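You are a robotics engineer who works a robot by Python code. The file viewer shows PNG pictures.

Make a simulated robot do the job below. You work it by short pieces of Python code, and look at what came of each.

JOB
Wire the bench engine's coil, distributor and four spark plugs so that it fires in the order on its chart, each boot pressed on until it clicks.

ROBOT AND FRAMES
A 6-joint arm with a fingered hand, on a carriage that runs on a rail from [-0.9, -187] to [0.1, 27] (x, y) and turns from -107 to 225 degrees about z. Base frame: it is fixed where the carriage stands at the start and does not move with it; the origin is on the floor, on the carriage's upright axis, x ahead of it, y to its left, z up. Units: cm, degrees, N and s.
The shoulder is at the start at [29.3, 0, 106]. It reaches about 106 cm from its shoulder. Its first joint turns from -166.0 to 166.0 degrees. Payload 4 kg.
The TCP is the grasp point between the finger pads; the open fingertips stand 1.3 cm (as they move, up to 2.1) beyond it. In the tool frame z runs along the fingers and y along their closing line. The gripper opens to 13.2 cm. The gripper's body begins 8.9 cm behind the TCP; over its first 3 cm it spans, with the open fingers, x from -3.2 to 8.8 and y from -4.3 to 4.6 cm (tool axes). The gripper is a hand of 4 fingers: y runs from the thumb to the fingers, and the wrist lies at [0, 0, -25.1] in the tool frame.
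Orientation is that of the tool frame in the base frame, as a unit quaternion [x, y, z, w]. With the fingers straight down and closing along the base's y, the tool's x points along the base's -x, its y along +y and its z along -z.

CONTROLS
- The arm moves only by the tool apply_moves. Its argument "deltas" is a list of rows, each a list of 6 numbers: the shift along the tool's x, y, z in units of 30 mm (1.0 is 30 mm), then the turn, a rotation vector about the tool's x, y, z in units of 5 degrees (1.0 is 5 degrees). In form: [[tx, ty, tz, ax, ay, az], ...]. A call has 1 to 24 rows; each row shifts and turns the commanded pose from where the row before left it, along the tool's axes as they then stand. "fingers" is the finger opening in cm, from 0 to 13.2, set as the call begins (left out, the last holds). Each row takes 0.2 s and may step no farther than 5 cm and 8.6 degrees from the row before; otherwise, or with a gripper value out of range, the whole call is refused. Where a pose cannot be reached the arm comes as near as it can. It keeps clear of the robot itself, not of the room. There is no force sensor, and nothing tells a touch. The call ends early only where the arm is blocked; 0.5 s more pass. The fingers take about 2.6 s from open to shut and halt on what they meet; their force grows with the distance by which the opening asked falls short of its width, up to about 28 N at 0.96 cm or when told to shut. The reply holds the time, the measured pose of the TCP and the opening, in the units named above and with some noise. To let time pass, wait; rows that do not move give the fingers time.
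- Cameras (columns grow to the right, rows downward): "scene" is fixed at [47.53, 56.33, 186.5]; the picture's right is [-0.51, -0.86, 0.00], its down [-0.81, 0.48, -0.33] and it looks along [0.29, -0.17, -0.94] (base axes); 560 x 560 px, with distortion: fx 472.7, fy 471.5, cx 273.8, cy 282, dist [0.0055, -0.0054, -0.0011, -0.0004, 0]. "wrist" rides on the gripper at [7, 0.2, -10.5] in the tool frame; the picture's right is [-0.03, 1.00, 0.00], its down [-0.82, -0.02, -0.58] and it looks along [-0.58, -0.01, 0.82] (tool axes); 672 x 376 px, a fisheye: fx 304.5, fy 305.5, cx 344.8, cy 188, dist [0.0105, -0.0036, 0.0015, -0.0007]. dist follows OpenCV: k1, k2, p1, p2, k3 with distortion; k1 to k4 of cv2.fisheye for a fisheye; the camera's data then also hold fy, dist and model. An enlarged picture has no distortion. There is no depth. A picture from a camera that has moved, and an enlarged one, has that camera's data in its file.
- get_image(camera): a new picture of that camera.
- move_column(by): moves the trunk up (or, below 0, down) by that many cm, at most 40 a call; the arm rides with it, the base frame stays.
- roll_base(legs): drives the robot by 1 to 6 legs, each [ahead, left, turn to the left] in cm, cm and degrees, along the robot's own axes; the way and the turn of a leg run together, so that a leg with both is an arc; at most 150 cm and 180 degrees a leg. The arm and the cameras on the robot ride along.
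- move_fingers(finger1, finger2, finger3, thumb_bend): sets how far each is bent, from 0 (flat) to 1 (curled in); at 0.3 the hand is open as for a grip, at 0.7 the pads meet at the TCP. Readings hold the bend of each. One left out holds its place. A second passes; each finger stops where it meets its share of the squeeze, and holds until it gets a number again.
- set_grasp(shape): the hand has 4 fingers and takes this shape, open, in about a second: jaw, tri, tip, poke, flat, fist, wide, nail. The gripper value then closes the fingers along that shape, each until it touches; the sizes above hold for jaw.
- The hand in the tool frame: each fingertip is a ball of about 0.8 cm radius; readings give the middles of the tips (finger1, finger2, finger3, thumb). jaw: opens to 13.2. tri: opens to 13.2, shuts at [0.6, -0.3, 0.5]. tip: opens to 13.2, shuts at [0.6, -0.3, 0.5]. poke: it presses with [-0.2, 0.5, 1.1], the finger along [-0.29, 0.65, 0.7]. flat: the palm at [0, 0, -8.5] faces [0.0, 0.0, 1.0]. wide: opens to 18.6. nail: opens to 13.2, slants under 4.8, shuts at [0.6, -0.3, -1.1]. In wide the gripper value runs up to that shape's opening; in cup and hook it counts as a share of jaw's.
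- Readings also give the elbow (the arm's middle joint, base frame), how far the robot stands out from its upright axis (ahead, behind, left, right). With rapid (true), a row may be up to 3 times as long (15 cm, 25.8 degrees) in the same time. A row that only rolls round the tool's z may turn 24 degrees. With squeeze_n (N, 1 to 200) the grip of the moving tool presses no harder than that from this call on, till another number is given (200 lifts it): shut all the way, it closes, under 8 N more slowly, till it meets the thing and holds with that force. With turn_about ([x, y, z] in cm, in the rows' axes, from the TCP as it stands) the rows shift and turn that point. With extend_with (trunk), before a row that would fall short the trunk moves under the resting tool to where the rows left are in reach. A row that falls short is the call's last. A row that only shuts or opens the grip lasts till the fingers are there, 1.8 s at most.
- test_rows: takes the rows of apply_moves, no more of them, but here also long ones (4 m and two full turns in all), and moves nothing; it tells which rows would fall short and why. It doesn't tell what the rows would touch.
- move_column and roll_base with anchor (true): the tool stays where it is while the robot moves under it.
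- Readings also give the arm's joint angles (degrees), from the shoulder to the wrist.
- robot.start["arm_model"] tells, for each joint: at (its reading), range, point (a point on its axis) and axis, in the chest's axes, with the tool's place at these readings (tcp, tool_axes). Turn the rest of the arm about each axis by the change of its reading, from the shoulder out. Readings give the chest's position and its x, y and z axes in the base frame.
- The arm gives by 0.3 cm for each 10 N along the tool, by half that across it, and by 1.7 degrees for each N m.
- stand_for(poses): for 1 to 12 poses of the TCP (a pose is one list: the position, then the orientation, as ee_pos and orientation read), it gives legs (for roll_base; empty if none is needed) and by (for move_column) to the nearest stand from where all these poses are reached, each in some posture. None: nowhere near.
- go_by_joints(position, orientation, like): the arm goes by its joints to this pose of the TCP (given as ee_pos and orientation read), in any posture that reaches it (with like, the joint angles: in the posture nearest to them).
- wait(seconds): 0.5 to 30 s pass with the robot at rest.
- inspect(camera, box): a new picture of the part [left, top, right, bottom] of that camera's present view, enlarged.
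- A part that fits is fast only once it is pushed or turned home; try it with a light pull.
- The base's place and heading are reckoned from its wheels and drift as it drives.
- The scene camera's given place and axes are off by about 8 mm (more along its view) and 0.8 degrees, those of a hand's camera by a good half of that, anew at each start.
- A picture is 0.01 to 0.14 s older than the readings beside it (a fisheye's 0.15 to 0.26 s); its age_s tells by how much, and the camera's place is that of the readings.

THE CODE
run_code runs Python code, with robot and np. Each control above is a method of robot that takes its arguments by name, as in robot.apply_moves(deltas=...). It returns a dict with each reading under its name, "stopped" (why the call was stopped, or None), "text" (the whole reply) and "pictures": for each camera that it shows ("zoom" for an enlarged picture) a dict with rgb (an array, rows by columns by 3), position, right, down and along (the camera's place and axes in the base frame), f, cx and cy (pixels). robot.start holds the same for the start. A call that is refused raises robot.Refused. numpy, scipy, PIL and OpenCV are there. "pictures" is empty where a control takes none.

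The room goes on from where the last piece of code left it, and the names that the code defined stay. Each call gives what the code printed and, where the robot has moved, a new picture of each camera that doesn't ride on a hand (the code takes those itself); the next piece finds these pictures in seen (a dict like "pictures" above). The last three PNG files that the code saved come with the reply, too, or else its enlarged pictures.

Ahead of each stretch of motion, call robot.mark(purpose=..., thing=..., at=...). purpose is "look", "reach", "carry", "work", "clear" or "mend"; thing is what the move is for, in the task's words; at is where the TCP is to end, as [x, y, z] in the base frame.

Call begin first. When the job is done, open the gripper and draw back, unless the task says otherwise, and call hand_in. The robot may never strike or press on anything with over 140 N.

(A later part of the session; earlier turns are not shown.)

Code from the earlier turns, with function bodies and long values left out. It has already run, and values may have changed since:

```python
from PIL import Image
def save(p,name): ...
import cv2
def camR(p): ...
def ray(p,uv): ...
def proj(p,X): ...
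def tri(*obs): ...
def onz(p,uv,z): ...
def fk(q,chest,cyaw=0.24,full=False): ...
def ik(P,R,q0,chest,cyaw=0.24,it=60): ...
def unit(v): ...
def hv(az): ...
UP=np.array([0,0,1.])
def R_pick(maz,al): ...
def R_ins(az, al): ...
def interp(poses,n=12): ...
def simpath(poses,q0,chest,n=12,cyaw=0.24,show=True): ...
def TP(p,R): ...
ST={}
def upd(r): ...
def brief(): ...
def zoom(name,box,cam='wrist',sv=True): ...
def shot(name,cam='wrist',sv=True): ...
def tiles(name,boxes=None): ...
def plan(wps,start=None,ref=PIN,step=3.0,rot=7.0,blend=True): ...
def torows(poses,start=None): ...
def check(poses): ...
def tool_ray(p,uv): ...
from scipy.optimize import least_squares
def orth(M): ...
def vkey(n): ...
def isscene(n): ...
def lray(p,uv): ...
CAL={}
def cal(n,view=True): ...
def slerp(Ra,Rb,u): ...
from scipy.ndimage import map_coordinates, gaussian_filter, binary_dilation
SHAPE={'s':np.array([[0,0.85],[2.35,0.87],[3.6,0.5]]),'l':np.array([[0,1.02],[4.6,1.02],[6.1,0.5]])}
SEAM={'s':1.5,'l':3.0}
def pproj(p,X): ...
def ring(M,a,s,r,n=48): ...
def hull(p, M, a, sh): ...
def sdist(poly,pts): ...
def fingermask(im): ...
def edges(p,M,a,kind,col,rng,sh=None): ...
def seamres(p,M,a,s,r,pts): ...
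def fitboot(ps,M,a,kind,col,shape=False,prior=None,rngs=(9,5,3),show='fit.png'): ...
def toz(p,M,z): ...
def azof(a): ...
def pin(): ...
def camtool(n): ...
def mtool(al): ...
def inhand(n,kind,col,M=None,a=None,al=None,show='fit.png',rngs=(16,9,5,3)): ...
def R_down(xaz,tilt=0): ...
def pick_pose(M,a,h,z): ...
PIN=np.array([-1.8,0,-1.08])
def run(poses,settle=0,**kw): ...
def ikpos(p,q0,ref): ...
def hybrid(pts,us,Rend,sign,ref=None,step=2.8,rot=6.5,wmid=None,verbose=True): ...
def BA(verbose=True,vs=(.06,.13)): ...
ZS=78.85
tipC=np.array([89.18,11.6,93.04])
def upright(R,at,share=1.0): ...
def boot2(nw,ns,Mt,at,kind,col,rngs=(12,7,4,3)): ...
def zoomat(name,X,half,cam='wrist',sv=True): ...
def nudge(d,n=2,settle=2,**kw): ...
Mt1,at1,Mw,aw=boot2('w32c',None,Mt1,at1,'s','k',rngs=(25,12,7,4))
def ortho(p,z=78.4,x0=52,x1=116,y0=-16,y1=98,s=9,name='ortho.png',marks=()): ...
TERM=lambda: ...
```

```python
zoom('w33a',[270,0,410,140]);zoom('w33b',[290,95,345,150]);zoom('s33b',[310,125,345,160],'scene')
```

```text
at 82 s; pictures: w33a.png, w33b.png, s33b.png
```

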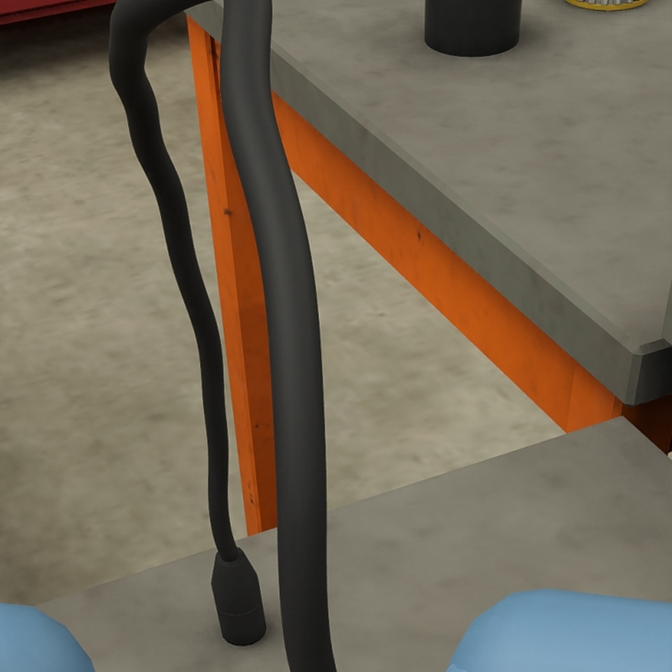

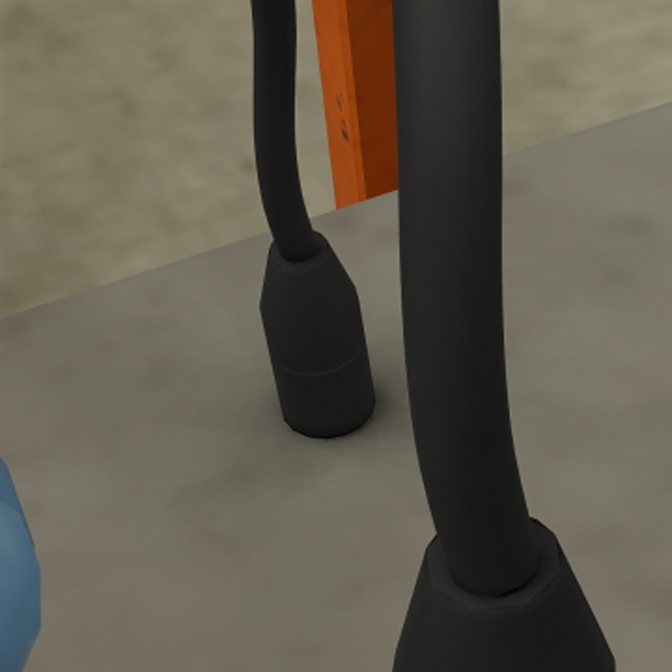

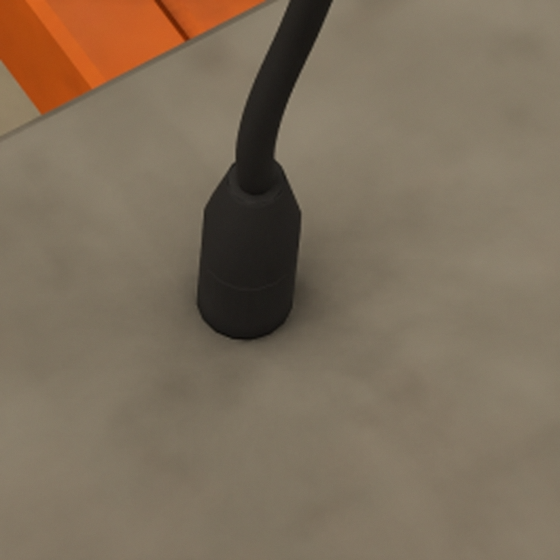

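```python
from scipy.optimize import minimize
print('black mouth',tri((cal('w33b'),(328,412)),(cal('s33b'),(245,303))),'neck',tri((cal('w33b'),(297,248)),(cal('s33b'),(256,180))))
print('kink',tri((cal('w33'),(293,5)),(cal('s33'),(195,60))))
def rod(L,Lb,rb,z0,th0,Lg,d=None,mb=2.5,N=20,floor=True):
    h=L/N
    def geo(th):
        x=np.r_[0,np.cumsum(h*np.cos(th[:-1]))];z=z0+np.r_[0,np.cumsum(h*np.sin(th[:-1]))]
        return x,z,x[-1]+Lb*np.cos(th[-1]),z[-1]+Lb*np.sin(th[-1])
    def E(th):
        x,z,xe,ze=geo(th);k=np.diff(np.r_[th0,th]);w=np.r_[2,np.ones(N-1),2]
        return (0.5*Lg**3*(w*k**2).sum()/h+h*((z[1:]+z[:-1])/2).sum()+mb*Lb*(z[-1]+ze)/2)/100
    def cons(th):
        x,z,xe,ze=geo(th);c=abs(np.cos(th[-1]));return np.r_[z[5:-1]-0.35,ze-rb*c,z[-1]+Lb*0.3*np.sin(th[-1])-rb*c]
    C=[dict(type='ineq',fun=cons)] if floor else []
    if d is not None:C.append(dict(type='eq',fun=lambda th:geo(th)[2]-d))
    t=np.linspace(0,1,N+1);s=minimize(E,np.interp(t,[0,.5,.8,1],[th0,-1.1,-0.9,-0.3]),constraints=C,method='SLSQP',options=dict(maxiter=500,ftol=1e-10))
    return geo(s.x),s.x,s.fun*100
for Lg in (7,9,11,13):
    (x,z,xe,ze),th,E=rod(37.3,3.5,.85,36,np.radians(32),Lg,floor=False);(x2,z2,xe2,ze2),th2,E2=rod(39,3.5,.85,17,np.pi/2,Lg,floor=False)
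    print(Lg,'hang',round(xe,1),round(ze,1),'| coil arch',round(xe2,1),round(ze2,1),'apex',z2.max().round(1),'end',np.degrees(th2[-1]).round())
for Lg in (9,11):
  for L,Lb,rb in ((44,6.1,1.05),(47,6.1,1.05),(44,3.5,.85)):
    print(Lg,L,Lb)
    for d in (22,26,30,34,38):
        (x,z,xe,ze),th,E=rod(L,Lb,rb,17,np.pi/2,Lg,d);E2=rod(L,Lb,rb,17,np.pi/2,Lg,d+0.5)[2]
        print('   d',d,'boot pitch %.0f'%np.degrees(th[-1]),'neck z %.1f'%z[-1],'apex %.0f'%z.max(),'pull (cm of lead) %.1f'%((E2-E)/0.5))
```

```text
black mouth (array([110.06,   5.83,  77.11]), array([0.01, 0.01])) neck (array([109.84,   6.1 ,  81.03]), array([0.02, 0.02]))
kink (array([103.16,   9.33,  99.16]), array([0.36, 0.36]))
7 hang 5.1 -2.1 | coil arch 5.9 -20.0 apex 18.5 end -90.0
9 hang 7.7 -0.6 | coil arch 8.9 -17.2 apex 19.2 end -90.0
11 hang 11.0 1.1 | coil arch 12.8 -13.9 apex 19.9 end -88.0
13 hang 15.1 3.2 | coil arch 17.7 -9.8 apex 20.9 end -82.0
9 44 6.1
   d 22 boot pitch 8 neck z 0.8 apex 22 pull (cm of lead) -14.6
   d 26 boot pitch 6 neck z 0.8 apex 22 pull (cm of lead) -16.1
   d 30 boot pitch 6 neck z 0.8 apex 22 pull (cm of lead) -16.1
   d 34 boot pitch 6 neck z 0.8 apex 21 pull (cm of lead) -13.8
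   d 38 boot pitch 6 neck z 0.8 apex 20 pull (cm of lead) -5.6
9 47 6.1
   d 22 boot pitch 6 neck z 0.9 apex 22 pull (cm of lead) -13.1
   d 26 boot pitch 6 neck z 0.8 apex 22 pull (cm of lead) -15.0
   d 30 boot pitch 6 neck z 0.8 apex 22 pull (cm of lead) -16.2
   d 34 boot pitch 6 neck z 0.8 apex 22 pull (cm of lead) -15.8
   d 38 boot pitch 6 neck z 0.9 apex 21 pull (cm of lead) -12.5
9 44 3.5
   d 22 boot pitch 6 neck z 0.7 apex 22 pull (cm of lead) -15.8
   d 26 boot pitch 6 neck z 0.7 apex 22 pull (cm of lead) -16.3
   d 30 boot pitch 6 neck z 0.7 apex 21 pull (cm of lead) -15.0
   d 34 boot pitch 5 neck z 0.7 apex 20 pull (cm of lead) -9.5
   d 38 boot pitch 7 neck z 0.7 apex 20 pull (cm of lead) 6.4
11 44 6.1
   d 22 boot pitch -0 neck z 1.1 apex 25 pull (cm of lead) -23.2
   d 26 boot pitch 11 neck z 0.7 apex 24 pull (cm of lead) -24.3
   d 30 boot pitch 10 neck z 0.7 apex 23 pull (cm of lead) -23.1
   d 34 boot pitch 9 neck z 0.7 apex 22 pull (cm of lead) -19.1
   d 38 boot pitch 5 neck z 0.9 apex 21 pull (cm of lead) -9.9
11 47 6.1
   d 22 boot pitch 11 neck z 0.7 apex 25 pull (cm of lead) -22.0
   d 26 boot pitch 10 neck z 0.7 apex 25 pull (cm of lead) -23.0
   d 30 boot pitch 9 neck z 0.8 apex 24 pull (cm of lead) -23.5
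   d 34 boot pitch 8 neck z 0.8 apex 23 pull (cm of lead) -22.2
   d 38 boot pitch 8 neck z 0.8 apex 22 pull (cm of lead) -17.2
11 44 3.5
   d 22 boot pitch -104 neck z 3.6 apex 25 pull (cm of lead) -5.7
   d 26 boot pitch -90 neck z 3.5 apex 25 pull (cm of lead) -6.5
   d 30 boot pitch 8 neck z 0.7 apex 23 pull (cm of lead) -21.1
   d 34 boot pitch 8 neck z 0.7 apex 22 pull (cm of lead) -12.9
   d 38 boot pitch -1 neck z 0.9 apex 21 pull (cm of lead) 3.8
at 82 s; pictures: none, as the robot has not moved
```

```python
XA_e,XA_n=CAL['X']['A_end'].copy(),CAL['X']['A_neck'].copy();print(XA_e,XA_n)
g,Rg=pick_pose(XA_e,XA_e-XA_n,2.55,78.8);print(g,azof(Rg[:,0]))
robot.mark(purpose='reach',thing='blue lead for cylinder 3, short boot',at=list(map(float,g-Rg@PIN)))
pp=hybrid([[76,20,97],[67,31,90],g+[0,0,3.2]],[0.4,0.9,1],Rg,+1,step=3,rot=7.5)
run(pp,settle=1,fingers=2.7)
shot('w34');zoom('w34c',[250,100,420,270],sv=False)
```

```text
[65.75 30.82 78.96] [65.32 34.41 78.84]
[65.44 33.35 78.8 ] 96.93789624339762
   [81.2 16.4 96.8] wrist [ 61.  24. 108.] z [ 0.87 -0.3  -0.4 ] x [0.42 0.02 0.91] [  5.  -7. 140.  35. -23.  54.]
   [76.8 19.5 96.8] wrist [ 58.  23. 111.] z [ 0.84 -0.14 -0.52] x [0.53 0.31 0.79] [  6. -15. 142.  26.  -6.  43.]
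   [73.6 22.9 95.2] wrist [ 56.  24. 112.] z [ 0.76 -0.01 -0.65] x [0.54 0.57 0.62] [  4. -18. 142.  19.   7.  34.]
   [70.8 26.4 92.9] wrist [ 57.  26. 113.] z [ 0.61  0.07 -0.79] x [0.44 0.8  0.41] [  0. -18. 141.  13.  20.  25.]
   [68.3 29.4 90.9] wrist [ 58.  29. 113.] z [ 0.44  0.11 -0.89] x [0.24 0.94 0.23] [ -5. -15. 139.   7.  30.  18.]
   [66.3 32.  86.6] wrist [ 62.  32. 110.] z [ 0.19  0.07 -0.98] x [0.02 1.   0.07] [-12.  -8. 137.   2.  39.  12.]
   [65.4 33.4 82. ] wrist [ 65.  35. 106.] z [-0. -0. -1.] x [-0.12  0.99 -0.  ] [-15.   2. 134.  -0.  44.   9.]
rows 19 end [-15.   2. 134.  -0.  44.   9.] min [-15. -18. 134.  -0. -34.   9.] max [  6.   2. 142.  41.  44.  62.] maxstep 6.0 err 0.001
pos err [-0.23  0.08 -0.22] rot err [-0.01  0.16  0.03]
t 85.9 tcp [65.   35.22 80.7 ] pinch [65.22 33.43 81.78] q [-15.3   1.8 134.4   0.   43.9   8.5] bend [0.67 0.67 0.67 0.51] w 2.62
 tips [[1.84, 2.07, -1.02], [-1.77, 2.15, -1.11], [-1.81, -2.08, -1.06], [1.8, -2.22, -1.07]]
at 86 s; pictures: scene, w34.png
```

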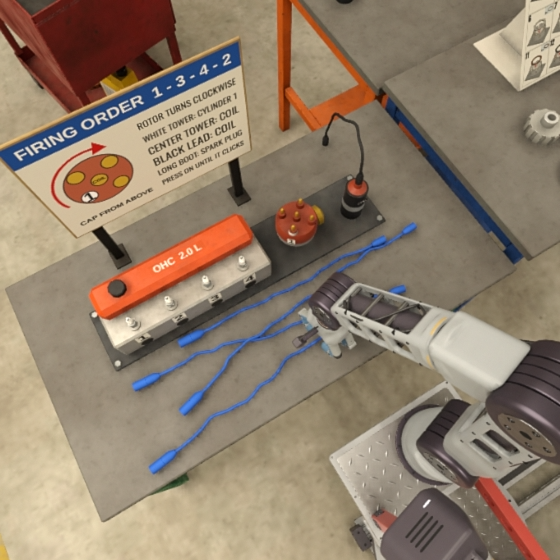

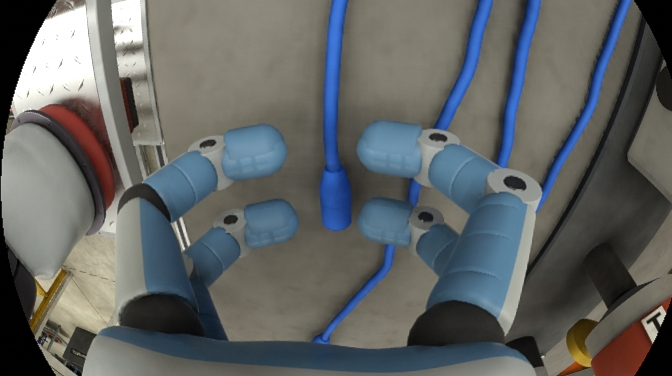

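```python
p=cal('w34c');pf=cal('w34');e=onz(pf,(337,225),ZS);n=onz(pf,(334,170),ZS)
Mb,ab=fitboot([p],e,e-n,'s','b',rngs=(16,9,5,3));print(Mb,ab,azof(ab));Mb=toz(p,Mb,ZS)
g,Rg=pick_pose(Mb,ab,2.5,78.8);print(g)
for uv in ((388,262),(414,195),(447,115),(470,70),(332,140),(331,100)):
    X=onz(pf,uv,78.35);print(X,Rg.T@(X-g))
```

```text
fit rms 0.3 n [(155, 25)]
[65.84 30.8  78.84] [ 0.12 -0.99  0.  ] -82.88174046692737
[65.53 33.28 78.8 ]
[69.64 26.95 78.35] [-6.8   3.3   0.45]
[70.05 32.69 78.35] [-1.15  4.41  0.45]
[70.67 37.65 78.35] [3.69 5.64 0.45]
[71.28 40.09 78.35] [6.04 6.55 0.45]
[65.17 35.62 78.35] [ 2.36 -0.06  0.45]
[64.96 37.7  78.35] [ 4.45 -0.02  0.45]
at 86 s; pictures: fit.png
```

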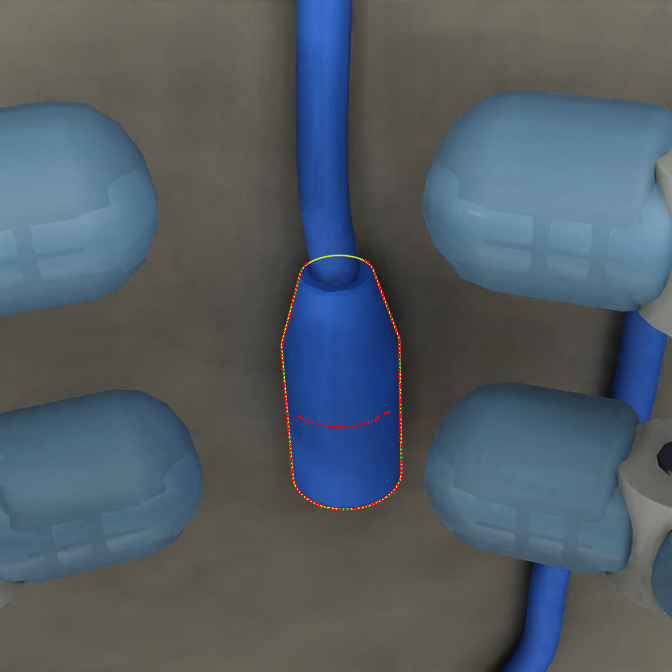

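```python
def shut(n=7,sq=8): upd(robot.apply_moves(deltas=[[0]*6]*n,fingers=0.0,squeeze_n=sq));brief()
run(plan([(g+[0,0,1.2],Rg),(g,Rg)],ref=PIN,step=1.1))
shut()
zoom('w35c',[240,110,420,290],sv=False)
Mt,at=inhand('w35c','s','b',M=PIN+[-2.5,0,0],a=[-1,0,0],rngs=(16,9,5,3))
```

```text
rows 3 end [-15.   5. 137.   0.  38.   8.] min [-15.   2. 134.   0.  38.   8.] max [-15.   5. 137.   0.  44.   8.] maxstep 2.2 err 0.0
pos err [ 0.11 -0.15 -0.02] rot err [ 0.07  0.25 -0.15]
t 86.8 tcp [65.41 34.92 77.7 ] pinch [65.63 33.13 78.78] q [-14.8   5.5 136.1   0.1  38.5   8. ] bend [0.67 0.67 0.67 0.51] w 2.62
 tips [[1.84, 2.07, -1.02], [-1.77, 2.15, -1.11], [-1.81, -2.08, -1.06], [1.8, -2.22, -1.07]]
t 89.3 tcp [65.43 34.94 77.74] pinch [65.65 33.15 78.82] q [-14.9   5.4 136.1   0.1  38.5   8. ] bend [0.75 0.72 0.72 0.6 ] w 0.6
 tips [[1.81, 0.68, -1.0], [-1.83, 1.31, -1.22], [-1.76, -1.39, -1.11], [1.8, -1.03, -1.05]]
fit rms 0.39 n [(107, 23)]
M [-4.23 -0.12 -1.13] alpha -177.8 yaw 0.8 mouth beyond pinch 2.43 off (towards camera) 0.05
at 89 s; pictures: scene, fit.png
```

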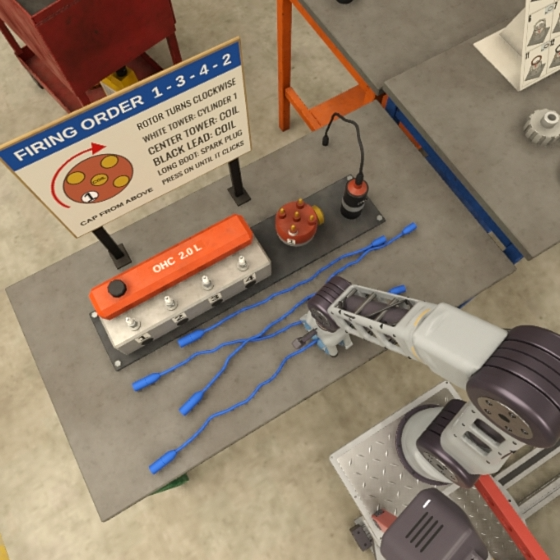

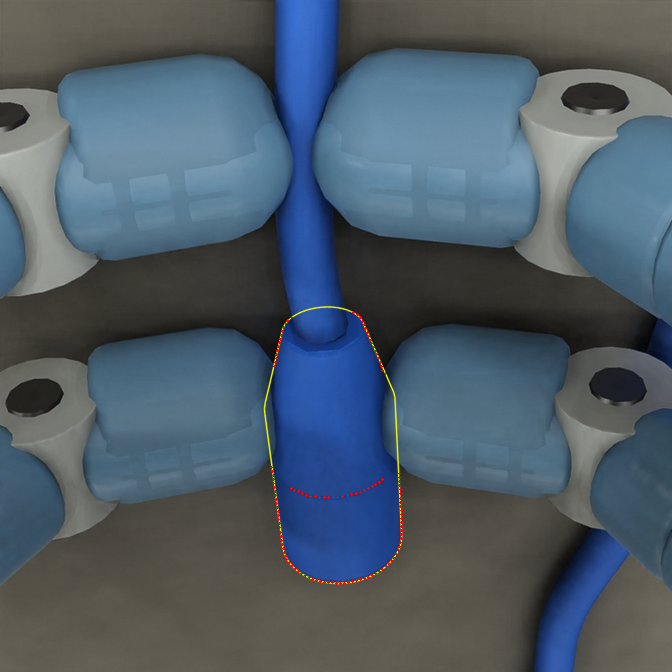

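```python
robot.mark(purpose='carry',thing='blue lead for cylinder 3, short boot to the far left tower',at=[92.7,30.5,97])
p0=pin();R0=ST['R'].copy()
pp=plan([(p0+[0,0,2],R0)],ref=PIN,step=1.0)+plan([([64.5,26,84],R_pick(95,3)),([64,11,88],R_pick(88,10))],start=(p0+[0,0,2]-R0@PIN,R0),ref=PIN,step=2.6)
run(pp,settle=1)
zoom('w36c',[240,110,420,290],sv=False)
Mt,at=inhand('w36c','s','b',Mt,at,rngs=(12,7,4,3))
```

```text
rows 12 end [ 29.  -1. 127.  10.  59. -32.] min [-15.  -4. 127.   0.  38. -32.] max [ 29.   5. 136.  10.  59.   8.] maxstep 4.8 err 0.0
pos err [0.04 0.15 0.03] rot err [ 0.14 -0.43  0.34]
t 92.2 tcp [64.11 13.11 87.28] pinch [64.05 11.15 88.03] q [ 28.8  -1.3 126.7  10.7  59.2 -32.8] bend [0.75 0.72 0.72 0.6 ] w 0.58
 tips [[1.81, 0.68, -1.0], [-1.83, 1.31, -1.22], [-1.76, -1.39, -1.11], [1.8, -1.03, -1.05]]
fit rms 0.47 n [(106, 18)]
M [-4.24 -0.12 -1.11] alpha -178.0 yaw 0.9 mouth beyond pinch 2.44 off (towards camera) 0.06
at 92 s; pictures: scene, fit.png
```

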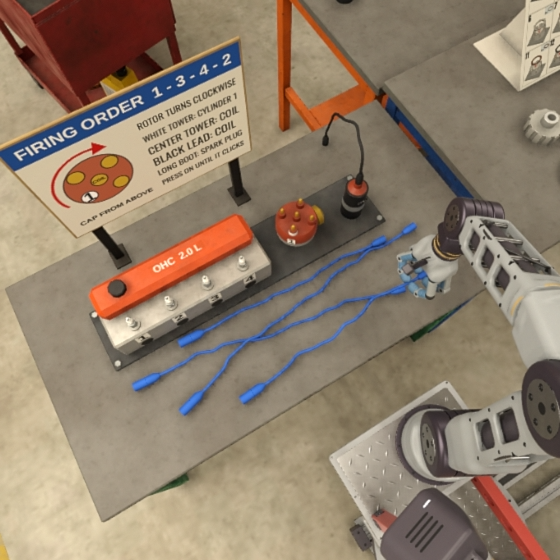

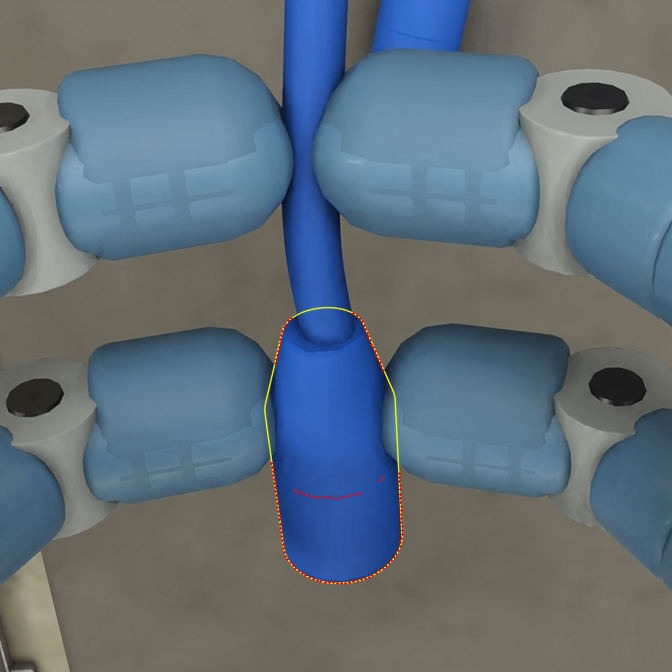

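```python
T=CAL['X']['t3'].copy();Rc=R_pick(-8,86)
pp=hybrid([[69,8,97],[80,19,100.5],T+[-1.0,0,5.0]],[0.25,0.65,1],Rc,-1)
run(pp,settle=2)
shot('w37');zoom('w37c',[250,160,420,330],sv=False)
Mt,at,Mw,aw=boot2('w37c',None,Mt,at,'s','b')
```

```text
[65.3 10.4 90.3] wrist [ 61.  10. 114.] z [ 0.17  0.09 -0.98] x [0.15 0.98 0.12] [ 29.  -6. 128.  12.  52. -26.]
   [67.4  9.  94.1] wrist [ 58.  12. 116.] z [ 0.4  -0.05 -0.91] x [0.36 0.93 0.11] [ 29. -13. 131.  13.  40. -15.]
   [70.   9.1 97.3] wrist [ 57.  14. 117.] z [ 0.59 -0.15 -0.79] x [0.5  0.84 0.22] [ 26. -17. 133.  15.  27.  -2.]
   [74.5 13.5 98.7] wrist [ 57.  19. 114.] z [ 0.76 -0.17 -0.62] x [0.53 0.72 0.45] [ 16. -17. 137.  18.   9.  16.]
   [ 78.8  17.8 100.1] wrist [ 58.  23. 112.] z [ 0.88 -0.16 -0.45] x [0.46 0.56 0.69] [  7. -14. 139.  20.  -9.  32.]
   [83.8 23.1 99.6] wrist [ 62.  27. 108.] z [ 0.95 -0.14 -0.29] x [0.32 0.33 0.89] [ -2.  -7. 139.  23. -28.  51.]
   [89.  28.7 98.4] wrist [ 66.  32. 103.] z [ 0.98 -0.14 -0.13] x [0.14 0.08 0.99] [-10.   5. 137.  25. -46.  69.]
   [90.7 30.5 98. ] wrist [ 67.  34. 101.] z [ 0.99 -0.14 -0.07] x [ 0.07 -0.01  1.  ] [-12.   9. 135.  26. -53.  75.]
rows 21 end [-12.   9. 135.  26. -53.  75.] min [-12. -17. 127.  11. -53. -33.] max [ 29.   9. 140.  26.  59.  75.] maxstep 6.3 err 0.001
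pos err [-0.01  0.05  0.01] rot err [-0.44  0.18 -0.26]
t 96.9 tcp [91.89 30.38 99.75] pinch [90.69 30.54 98.03] q [-12.6   8.7 135.   27.  -52.6  73.9] bend [0.74 0.72 0.72 0.6 ] w 0.6
 tips [[1.81, 0.78, -0.99], [-1.83, 1.31, -1.22], [-1.76, -1.39, -1.11], [1.8, -1.03, -1.05]]
fit rms 0.6 n [(108, 25)]
M [-4.34 -0.12 -1.05] alpha -175.3 yaw 0.6 mouth beyond pinch 2.52 off (towards camera) 0.24
mouth (wrist) [90.62 30.64 95.42] axis [-0.16  0.   -0.99]
at 97 s; pictures: scene, w37.png, fit2.png
```

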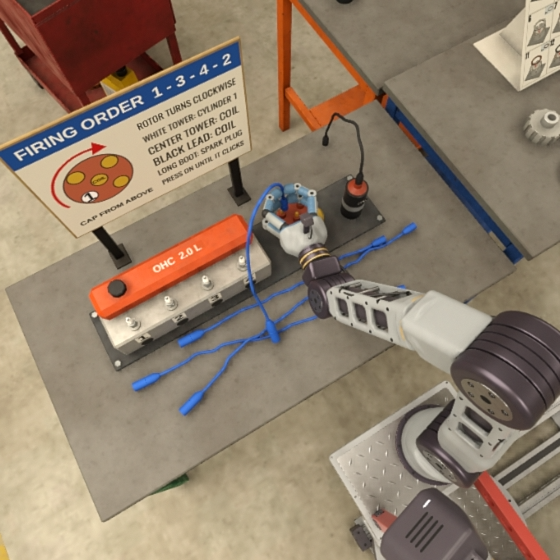

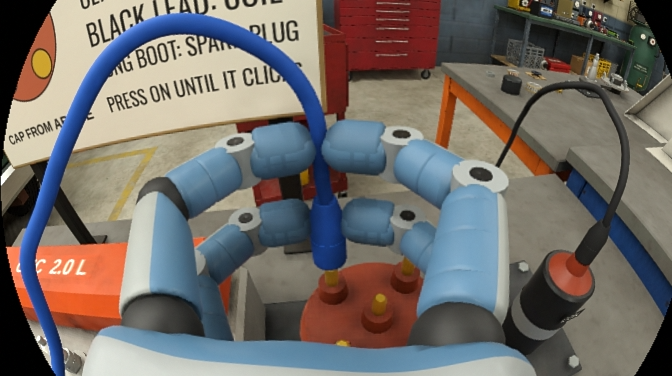

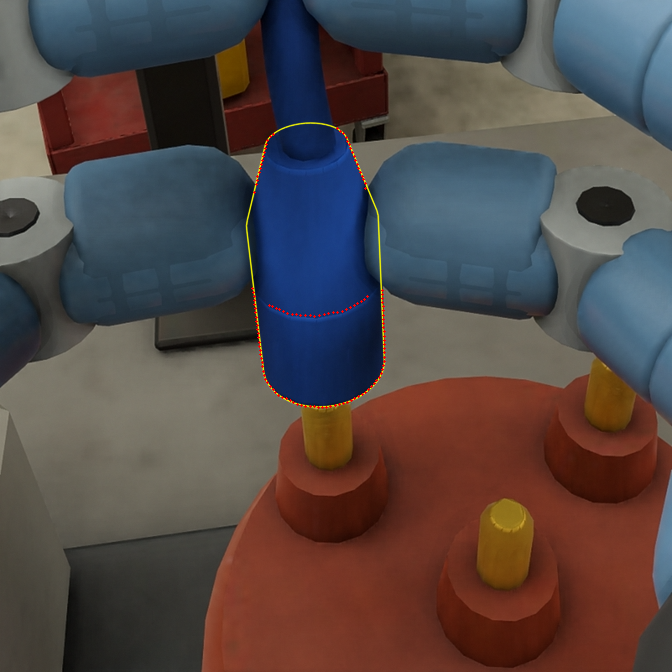

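```python
TSH=np.array([[0,0.2],[0.27,0.325],[1.6,0.325]])
def tedges(p,X,rng,sh=None):
    sh=TSH if sh is None else sh
    im=gaussian_filter(p['rgb'].astype(float),(0.8,0.8,0));v=im[...,1]-im[...,2];H,W=v.shape
    poly=hull(p,X,UP,sh);cl=np.vstack([poly,poly[:1]]);L=np.r_[0,np.cumsum(np.linalg.norm(np.diff(cl,axis=0),axis=1))]
    ts=np.arange(0,L[-1],L[-1]/70);f=lambda t:np.stack([np.interp(t%L[-1],L,cl[:,k]) for k in (0,1)],1)
    P=f(ts);d=f(ts+1.5)-f(ts-1.5);N=np.stack([d[:,1],-d[:,0]],1);N/=np.linalg.norm(N,axis=1)[:,None];o=np.arange(-rng-4,rng+4.1,0.5);out=[]
    for q,n in zip(P,N):
        xy=q+np.outer(o,n)
        if xy.min()<1 or xy.max()>H-2:continue
        pr=np.stack([map_coordinates(im[...,c],[xy[:,1],xy[:,0]],order=1) for c in range(3)],1)
        h=(pr[:,1]-pr[:,2]);g=-np.gradient(h);g[:8]=0;g[-8:]=0;i=np.argmax(g)
        if g[i]<1.5:continue
        a,b=pr[i-7],pr[i+7]
        if not(a[1]>0.55*a[0] and a[2]<0.55*a[1]):continue
        if b[2]>b[0]+3 or b.sum()<95 and b[0]<1.5*b[2]:continue
        w=np.maximum(g[i-3:i+4]-0.4*g[i],0);out.append(q+n*(w@o[i-3:i+4])/w.sum())
    return np.array(out).reshape(-1,2)
def fitterm(p,Xs,rngs=(14,7,3),freez=False,show='fit.png',shape=False):
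    global TSH
    Xs=np.array(Xs,float);d=np.zeros(3)
    for rng in rngs:
        E=[tedges(p,X+d,rng) for X in Xs]
        def un(x):
            s=TSH.copy()
            if shape:s[0,1]+=x[3];s[1,0]+=x[4];s[1:,1]+=x[5];s[2,0]+=x[6]
            return x[:3],s
        def res(x):
            dd,s=un(x);return np.concatenate([sdist(hull(p,X+dd,UP,s),e) for X,e in zip(Xs,E) if len(e)]+[[dd[2]*(20 if freez else 2000)],x*0.1])
        sol=least_squares(res,np.r_[d,np.zeros(4 if shape else 0)],loss='soft_l1',f_scale=0.7,x_scale=0.1);d,s=un(sol.x);TSH=s
    print('terminal shift',d,'n',[len(e) for e in E],'rms',np.sqrt(np.mean(sol.fun**2)).round(2))
    if show:
        im=p['rgb'].copy()
        for X,e in zip(Xs,E):
            cv2.polylines(im,[np.round(hull(p,X+d,UP,TSH)*16).astype(np.int32)],True,(0,255,255),1,cv2.LINE_AA,4)
            for q in e:cv2.circle(im,tuple(np.round(q).astype(int).tolist()),1,(255,255,255),-1)
        Image.fromarray(im).save(show)
    return d
fitterm(cal('w27t'),[CAL['X']['coil']],shape=True,show=None);print(TSH.ravel())
X=CAL['X']
for ks in (['t3'],['ctr'],['t4']):fitterm(cal('w37c'),[X[k] for k in ks],show=None)
d=fitterm(cal('w37c'),[X[k] for k in('t3','ctr','t4')],freez=True)
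zoomat('s37',T+[0,0,1],26,'scene')
```

```text
terminal shift [-0.02  0.01 -0.  ] n [70] rms 0.7
[0.   0.26 0.28 0.4  1.41 0.4 ]
terminal shift [ 0.07  0.1  -0.  ] n [49] rms 0.28
terminal shift [ 0.03  0.11 -0.  ] n [70] rms 0.35
terminal shift [ 0.07  0.08 -0.  ] n [46] rms 0.4
terminal shift [0.03 0.11 0.03] n [50, 70, 47] rms 0.76
at 97 s; pictures: fit.png, s37.png
```

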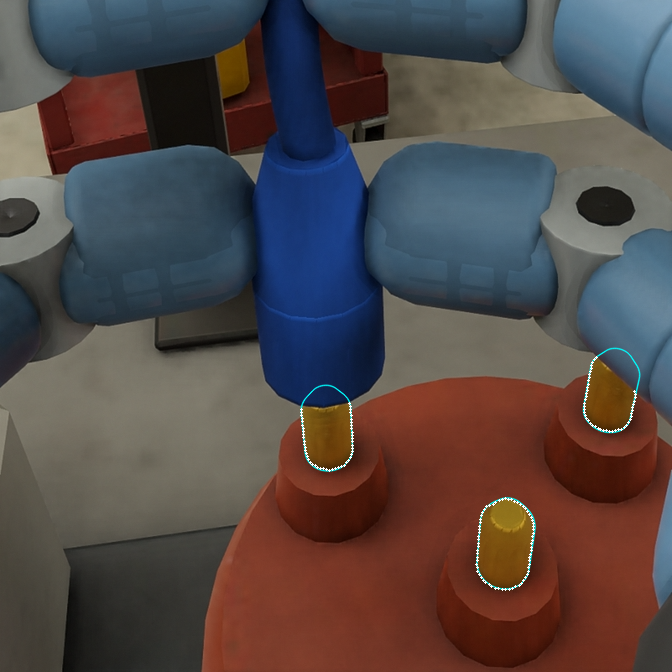

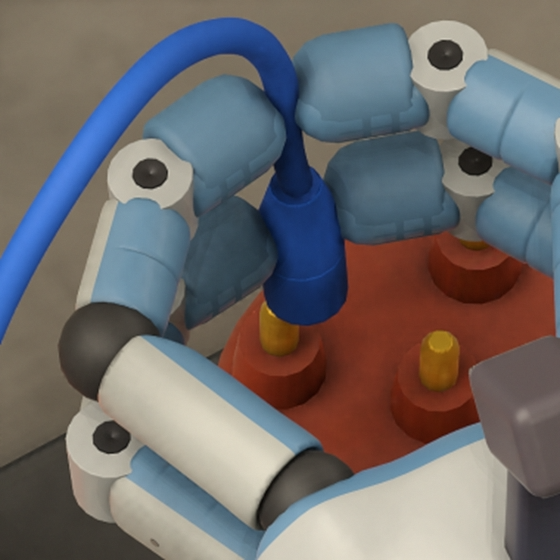

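```python
def t2b(nw,Mt):
    pw=cal(nw);pt=camtool(nw);Rw=camR(pw)@camR(pt).T;return pw['position']+Rw@(Mt-pt['position'])
def refit(nw,kind,col,Mref,aref,w=0.35,show='fit2.png'):
    M,a=inhand(nw,kind,col,Mref,aref,rngs=(12,7,4,3),show=show);c=camtool(nw)['position']
    dist=w*np.linalg.norm(M-c)+(1-w)*np.linalg.norm(Mref-c);return c+unit(M-c)*dist,a
def reloff(nw,keys,Mt,show='fit.png'):
    d=fitterm(cal(nw),[CAL['X'][k] for k in keys],show=show);o=CAL['X'][keys[0]]+d-t2b(nw,Mt);print('tip - mouth',o);return o
Mp,ap=np.array([-4.24,-0.12,-1.11]),np.array([-1,0.01,-0.02])
Mt,at=refit('w37c','s','b',Mp,ap,show=None);o=reloff('w37c',['t3','ctr'],Mt,None)
m0=ST['P']+ST['R']@Mt;Ri=R_pick(-8,88)
run(plan([(m0+o+[0,0,1.5],Ri),(m0+o+[0,0,0.4],Ri)],ref=Mt,step=0.9,rot=3),settle=2)
zoom('w38c',[250,160,420,330],sv=False)
Mt,at=refit('w38c','s','b',Mp,ap);o=reloff('w38c',['t3','ctr'],Mt)
zoomat('s38',T+[0,0,1],22,'scene')
```

```text
fit rms 0.59 n [(107, 25)]
M [-4.34 -0.13 -1.05] alpha -175.3 yaw 0.6 mouth beyond pinch 2.52 off (towards camera) 0.24
terminal shift [ 0.04  0.11 -0.  ] n [50, 70] rms 0.65
tip - mouth [ 1.17 -0.04 -2.46]
rows 3 end [-12.  13. 135.  24. -59.  78.] min [-13.   9. 135.  24. -59.  74.] max [-12.  13. 135.  27. -53.  78.] maxstep 2.5 err 0.0
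pos err [-0.03 -0.09 -0.33] rot err [0.19 0.02 0.37]
t 98.2 tcp [92.87 30.25 97.41] pinch [91.74 30.41 95.65] q [-11.8  13.4 135.2  23.3 -58.6  78.3] bend [0.74 0.72 0.72 0.6 ] w 0.59
 tips [[1.81, 0.78, -0.99], [-1.83, 1.31, -1.22], [-1.76, -1.39, -1.11], [1.8, -1.03, -1.05]]
fit rms 0.58 n [(108, 25)]
M [-4.34 -0.12 -1.06] alpha -175.1 yaw 0.6 mouth beyond pinch 2.53 off (towards camera) 0.24
terminal shift [-0.09  0.07 -0.  ] n [32, 70] rms 0.74
tip - mouth [ 0.   0.  -0.2]
at 98 s; pictures: scene, fit2.png, fit.png, s38.png
```

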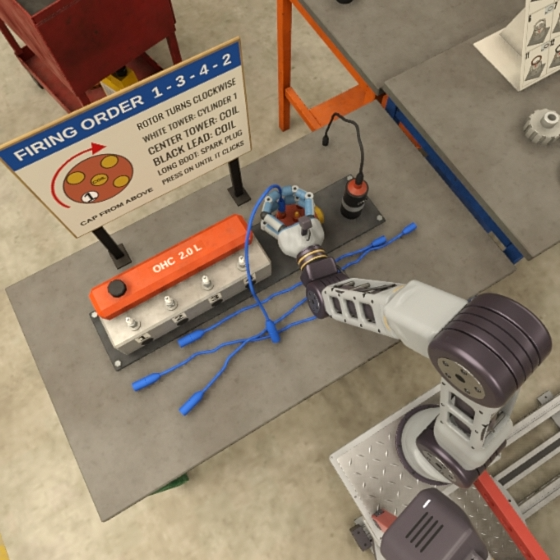

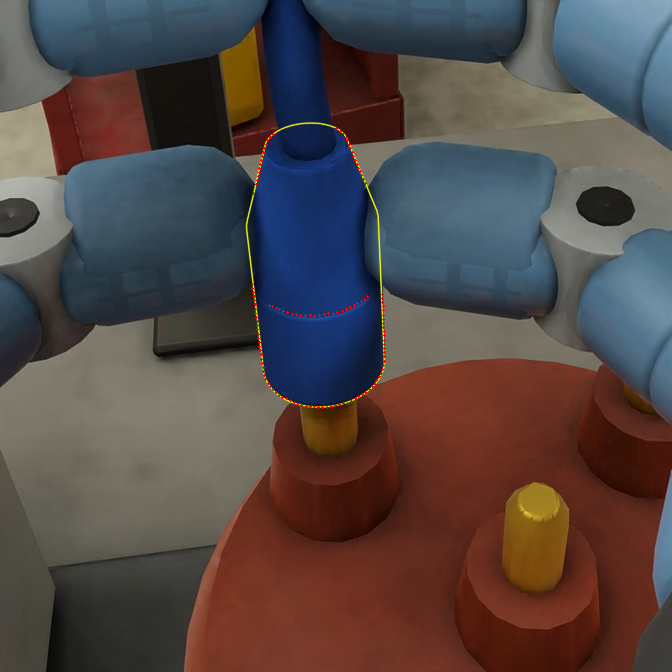

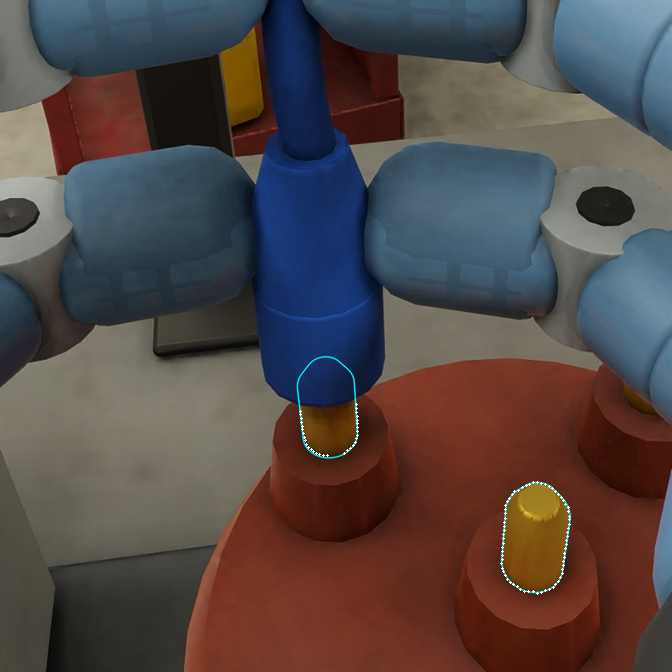

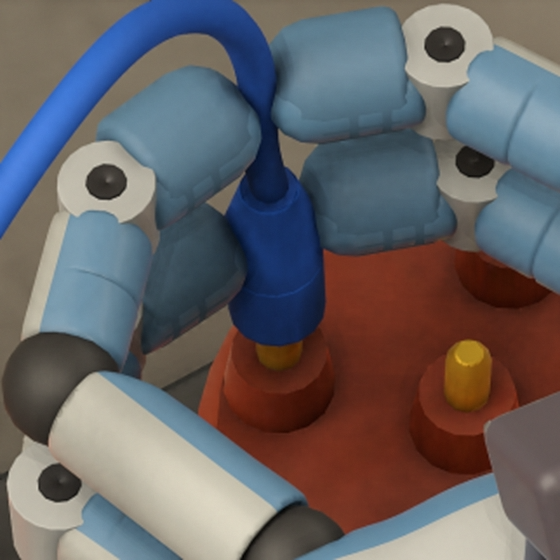

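```python
robot.mark(purpose='work',thing='press blue boot on the far left tower',at=list(map(float,ST['P']+[0,0,-1.7])))
nudge([o[0],o[1],o[2]-0.8],n=3,settle=1)
zoom('w39c',[250,160,420,330],sv=False)
M1,a1=refit('w39c','s','b',Mt,at);print(M1-Mt);o1=reloff('w39c',['t3','ctr'],M1,None)
if np.linalg.norm(M1-Mt)<0.25:
    upd(robot.apply_moves(deltas=[[0]*6],fingers=0.0,squeeze_n=18))
    nudge([0,0,-(1.41-o1[2])-0.7],n=5,settle=2)
    zoom('w40c',[250,160,420,330],sv=False)
    M2,a2=refit('w40c','s','b',M1,a1);print(M2-Mt);o2=reloff('w40c',['t3','ctr'],M2,None)
zoomat('s40',T+[0,0,0],22,'scene')
```

```text
moved [-0.02 -0.1  -0.73]
t 99.1 tcp [92.85 30.15 96.68] pinch [91.72 30.31 94.92] q [-11.7  14.3 135.7  22.9 -59.9  79.1] bend [0.74 0.73 0.72 0.6 ] w 0.59
 tips [[1.81, 0.78, -0.99], [-1.83, 1.31, -1.22], [-1.76, -1.39, -1.11], [1.8, -1.03, -1.05]]
fit rms 0.61 n [(109, 25)]
M [-4.29 -0.19 -1.1 ] alpha -174.4 yaw -0.6 mouth beyond pinch 2.48 off (towards camera) 0.23
[-0.   -0.07 -0.  ]
terminal shift [-0.16  0.04 -0.  ] n [14, 70] rms 1.11
tip - mouth [-0.04  0.04  0.56]
moved [ 0.08  0.07 -0.78]
t 101.3 tcp [92.91 30.33 95.81] pinch [91.78 30.49 94.05] q [-11.8  15.7 136.   22.6 -61.5  79.8] bend [0.75 0.73 0.72 0.6 ] w 0.46
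 tips [[1.88, 0.66, -1.11], [-1.86, 1.17, -1.26], [-1.85, -1.38, -1.19], [1.84, -1.03, -1.09]]
fit rms 0.57 n [(100, 25)]
M [-4.22 -0.2  -1.12] alpha -175.2 yaw 0.3 mouth beyond pinch 2.41 off (towards camera) 0.16
[ 0.04 -0.08  0.01]
terminal shift [ 0.    0.15 -0.  ] n [0, 49] rms 0.7
tip - mouth [0.04 0.01 1.41]
at 101 s; pictures: scene, fit2.png, s40.png
```

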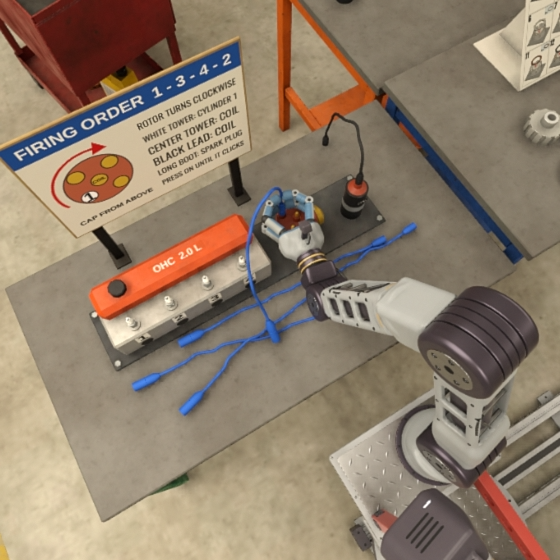

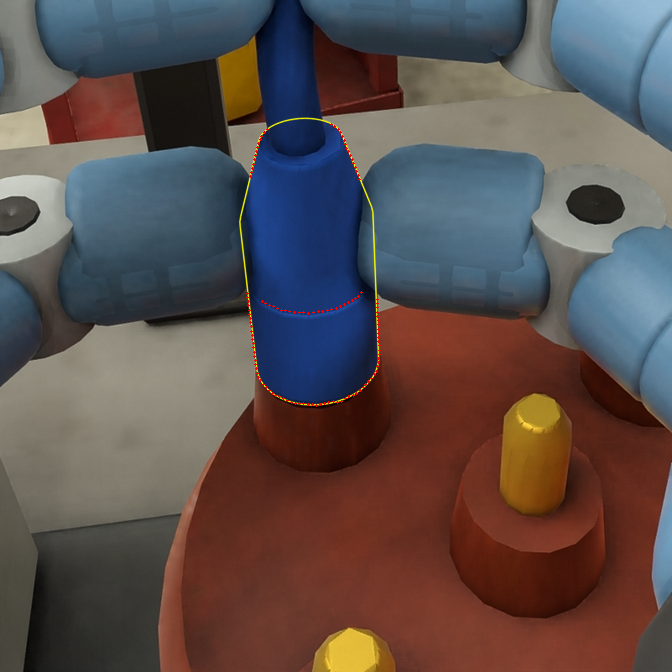

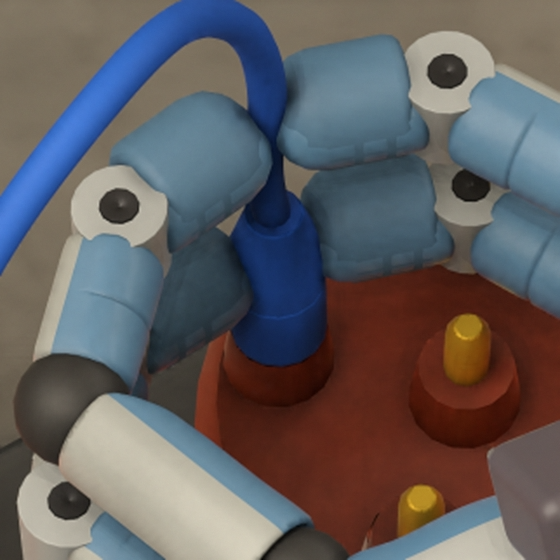

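```python
robot.mark(purpose='work',thing='light pull on the tower boot',at=list(map(float,ST['P']+[0,0,0.4])))
nudge([0,0,1.35],n=4,fingers=0.0,squeeze_n=4)
zoom('w41c',[250,160,420,330],sv=False)
M3,a3=refit('w41c','s','b',M2,a2);print(M3-M2);o3=reloff('w41c',['t3','ctr'],M3,None)
zoomat('s41',T+[0,0,0],22,'scene');zoom('s41b',[225,280,325,380],'scene')
```

```text
moved [-0.23 -0.16  0.17]
t 102.6 tcp [92.68 30.17 95.98] pinch [91.54 30.33 94.23] q [-11.8  14.8 136.   22.8 -60.4  79.3] bend [0.74 0.73 0.72 0.6 ] w 0.57
 tips [[1.76, 0.85, -1.01], [-1.86, 1.34, -1.25], [-1.85, -1.45, -1.08], [1.76, -1.06, -1.03]]
fit rms 0.71 n [(115, 25)]
M [-4.46 -0.23 -1.  ] alpha -176.1 yaw -0.6 mouth beyond pinch 2.65 off (towards camera) 0.26
[-0.11 -0.02 -0.  ]
terminal shift [-0.23  0.09 -0.  ] n [0, 48] rms 1.05
tip - mouth [0.   0.04 1.47]
at 103 s; pictures: scene, fit2.png, s41.png, s41b.png
```

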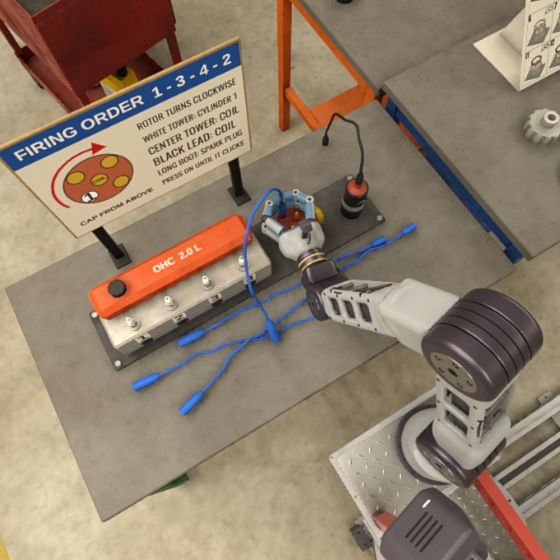

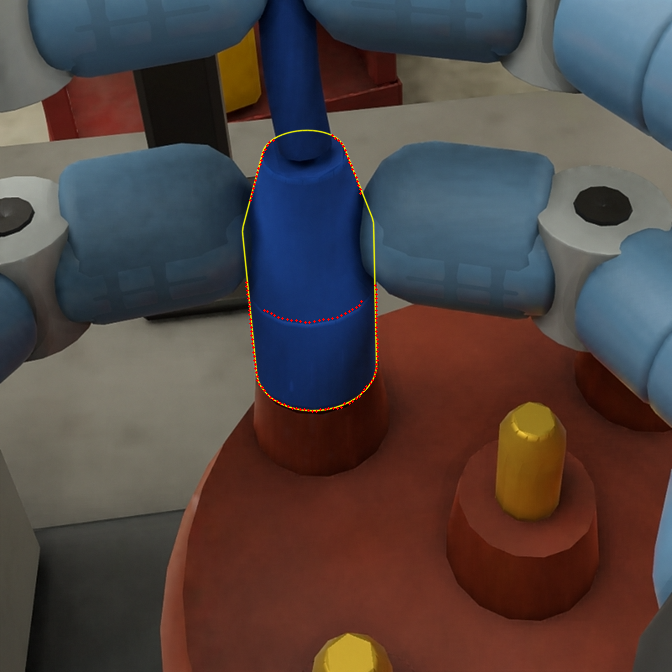

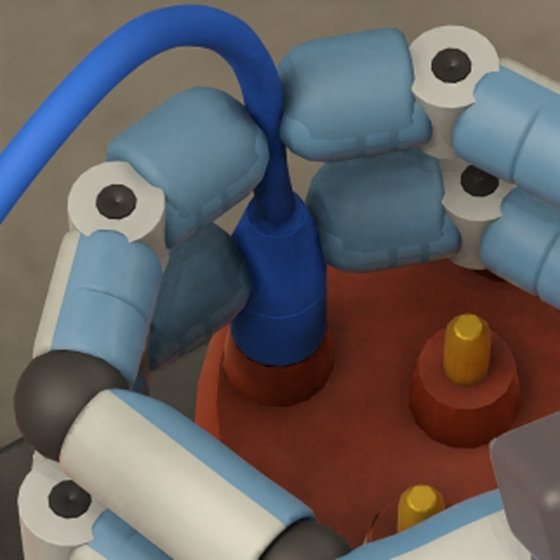

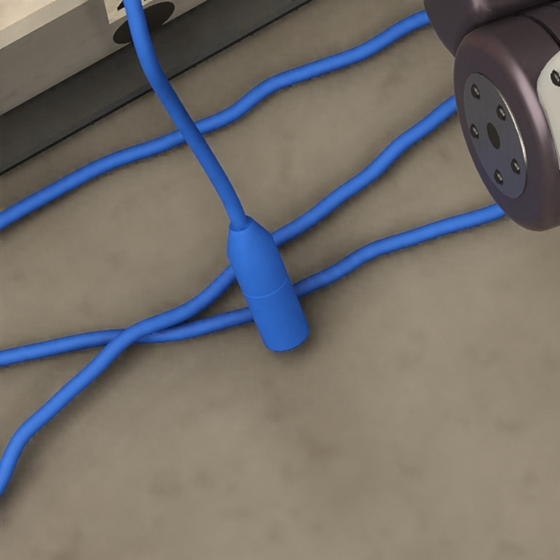

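```python
robot.mark(purpose='clear',thing='blue boot on the far left tower',at=[85,31,100])
upd(robot.apply_moves(deltas=[[0]*6],fingers=2.8,squeeze_n=8));brief()
p0=pin();z0=ST['R'][:,2].copy()
run(plan([(p0+[0,0,0.6]-z0*0.7,R_pick(-8,87)),(p0-z0*4+[0,0,1.5],R_pick(-8,82)),(p0-z0*8+[0,0,4.5],R_pick(-8,72))],ref=PIN,step=2,rot=5),settle=1)
ZL=79.03
p=cal('e');e=onz(p,(361,412),ZL);n=onz(p,(497,344),ZL);print(e,n,np.linalg.norm(e-n))
M,a=fitboot([p],e,e-n,'l','b',shape=True,prior=lambda m,a:np.array([(m[2]-ZL)*300,a[2]*300]),rngs=(12,7,4,3),show='fit2.png');print(M,a,SHAPE['l'].ravel(),SEAM)
zoom('s42',[240,295,305,360],'scene');shot('w42')
```

```text
t 103.9 tcp [92.78 30.19 96.46] pinch [91.65 30.35 94.7 ] q [-11.7  14.7 135.7  22.8 -60.2  79.2] bend [0.66 0.66 0.67 0.51] w 2.79
 tips [[1.84, 2.24, -1.09], [-1.82, 2.2, -1.19], [-1.82, -2.18, -1.13], [1.76, -2.24, -1.1]]
rows 5 end [-16.  -5. 137.  48. -32.  54.] min [-16.  -5. 136.  23. -60.  54.] max [-12.  15. 139.  48. -32.  79.] maxstep 9.3 err 0.0
pos err [ 0.22  0.18 -0.02] rot err [-0.   -0.22 -0.21]
t 105.4 tcp [ 85.51  31.38 100.84] pinch [83.95 31.61 99.46] q [-16.3  -5.  136.9  48.5 -32.1  54.3] bend [0.66 0.66 0.67 0.51] w 2.79
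 tips [[1.84, 2.24, -1.09], [-1.82, 2.2, -1.19], [-1.82, -2.18, -1.13], [1.76, -2.24, -1.1]]
[80.61 64.86 79.03] [80.25 58.68 79.03] 6.196087921093568
fit rms 0.06 n [(120, 32)]
[80.6  64.95 79.03] [ 0.04  1.   -0.  ] [0.   0.99 5.01 0.99 6.17 0.51] {'s': np.float64(1.5559070015112308), 'l': np.float64(3.084913113575791)}
at 105 s; pictures: scene, fit2.png, s42.png, w42.png
```

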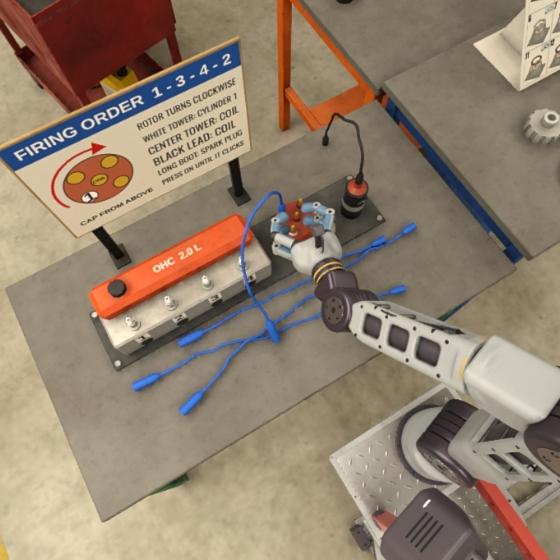

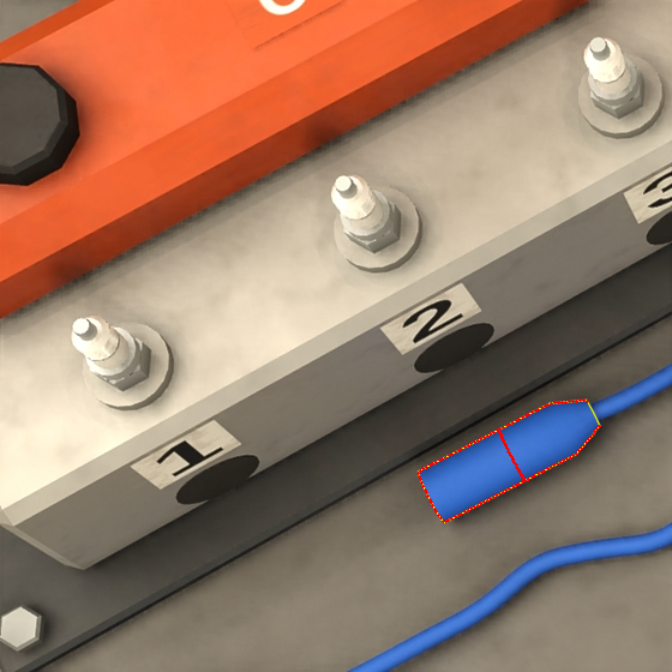

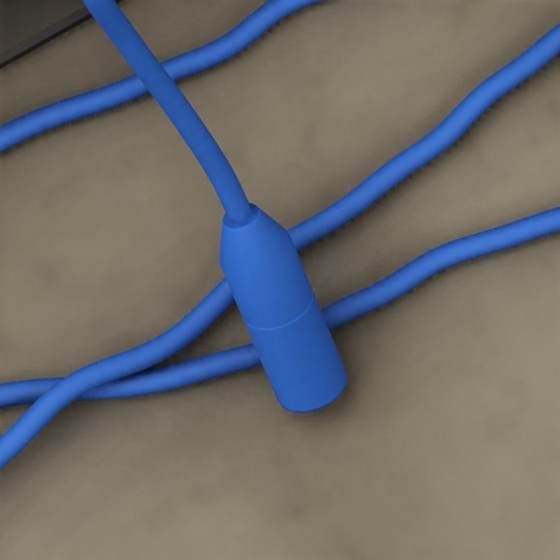

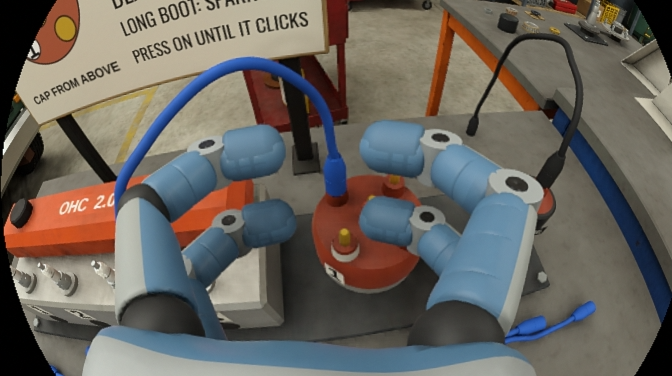

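```python
def onmouth(r): return lambda m,a:np.array([(m[2]-(78.03+r*np.sqrt(1-a[2]**2)))*100])
def guess(p,e_uv,n_uv,kind,pitch=None):
    L,r=SHAPE[kind][-1,0],SHAPE[kind][0,1];e=onz(p,e_uv,78.03+r*0.9);o,d=ray(p,n_uv)
    b=(o-e)@d;disc=b*b-((o-e)@(o-e)-L*L);sols=[o+d*(-b+s*np.sqrt(max(disc,0))) for s in(-1,1)]
    n=sols[0] if pitch is None else min(sols,key=lambda n:abs(np.degrees(np.arcsin((n-e)[2]/L))-pitch))
    return e,unit(e-n)
p=cal('s42');e,a=guess(p,(314,392),(240,216),'l');print(e,a)
Mb,ab=fitboot([p],e,a,'l','b',prior=onmouth(1.0),rngs=(10,6,4,3));print(Mb,ab,'az',azof(-ab),'pitch',np.degrees(np.arcsin(-ab[2])))
```

```text
[69.74 45.28 78.92] [-0.66  0.05 -0.75]
fit rms 0.74 n [(153, 27)]
[69.94 45.23 78.68] [-0.65  0.05 -0.76] az -4.031759769549757 pitch 49.48449641444198
at 105 s; pictures: fit.png
```

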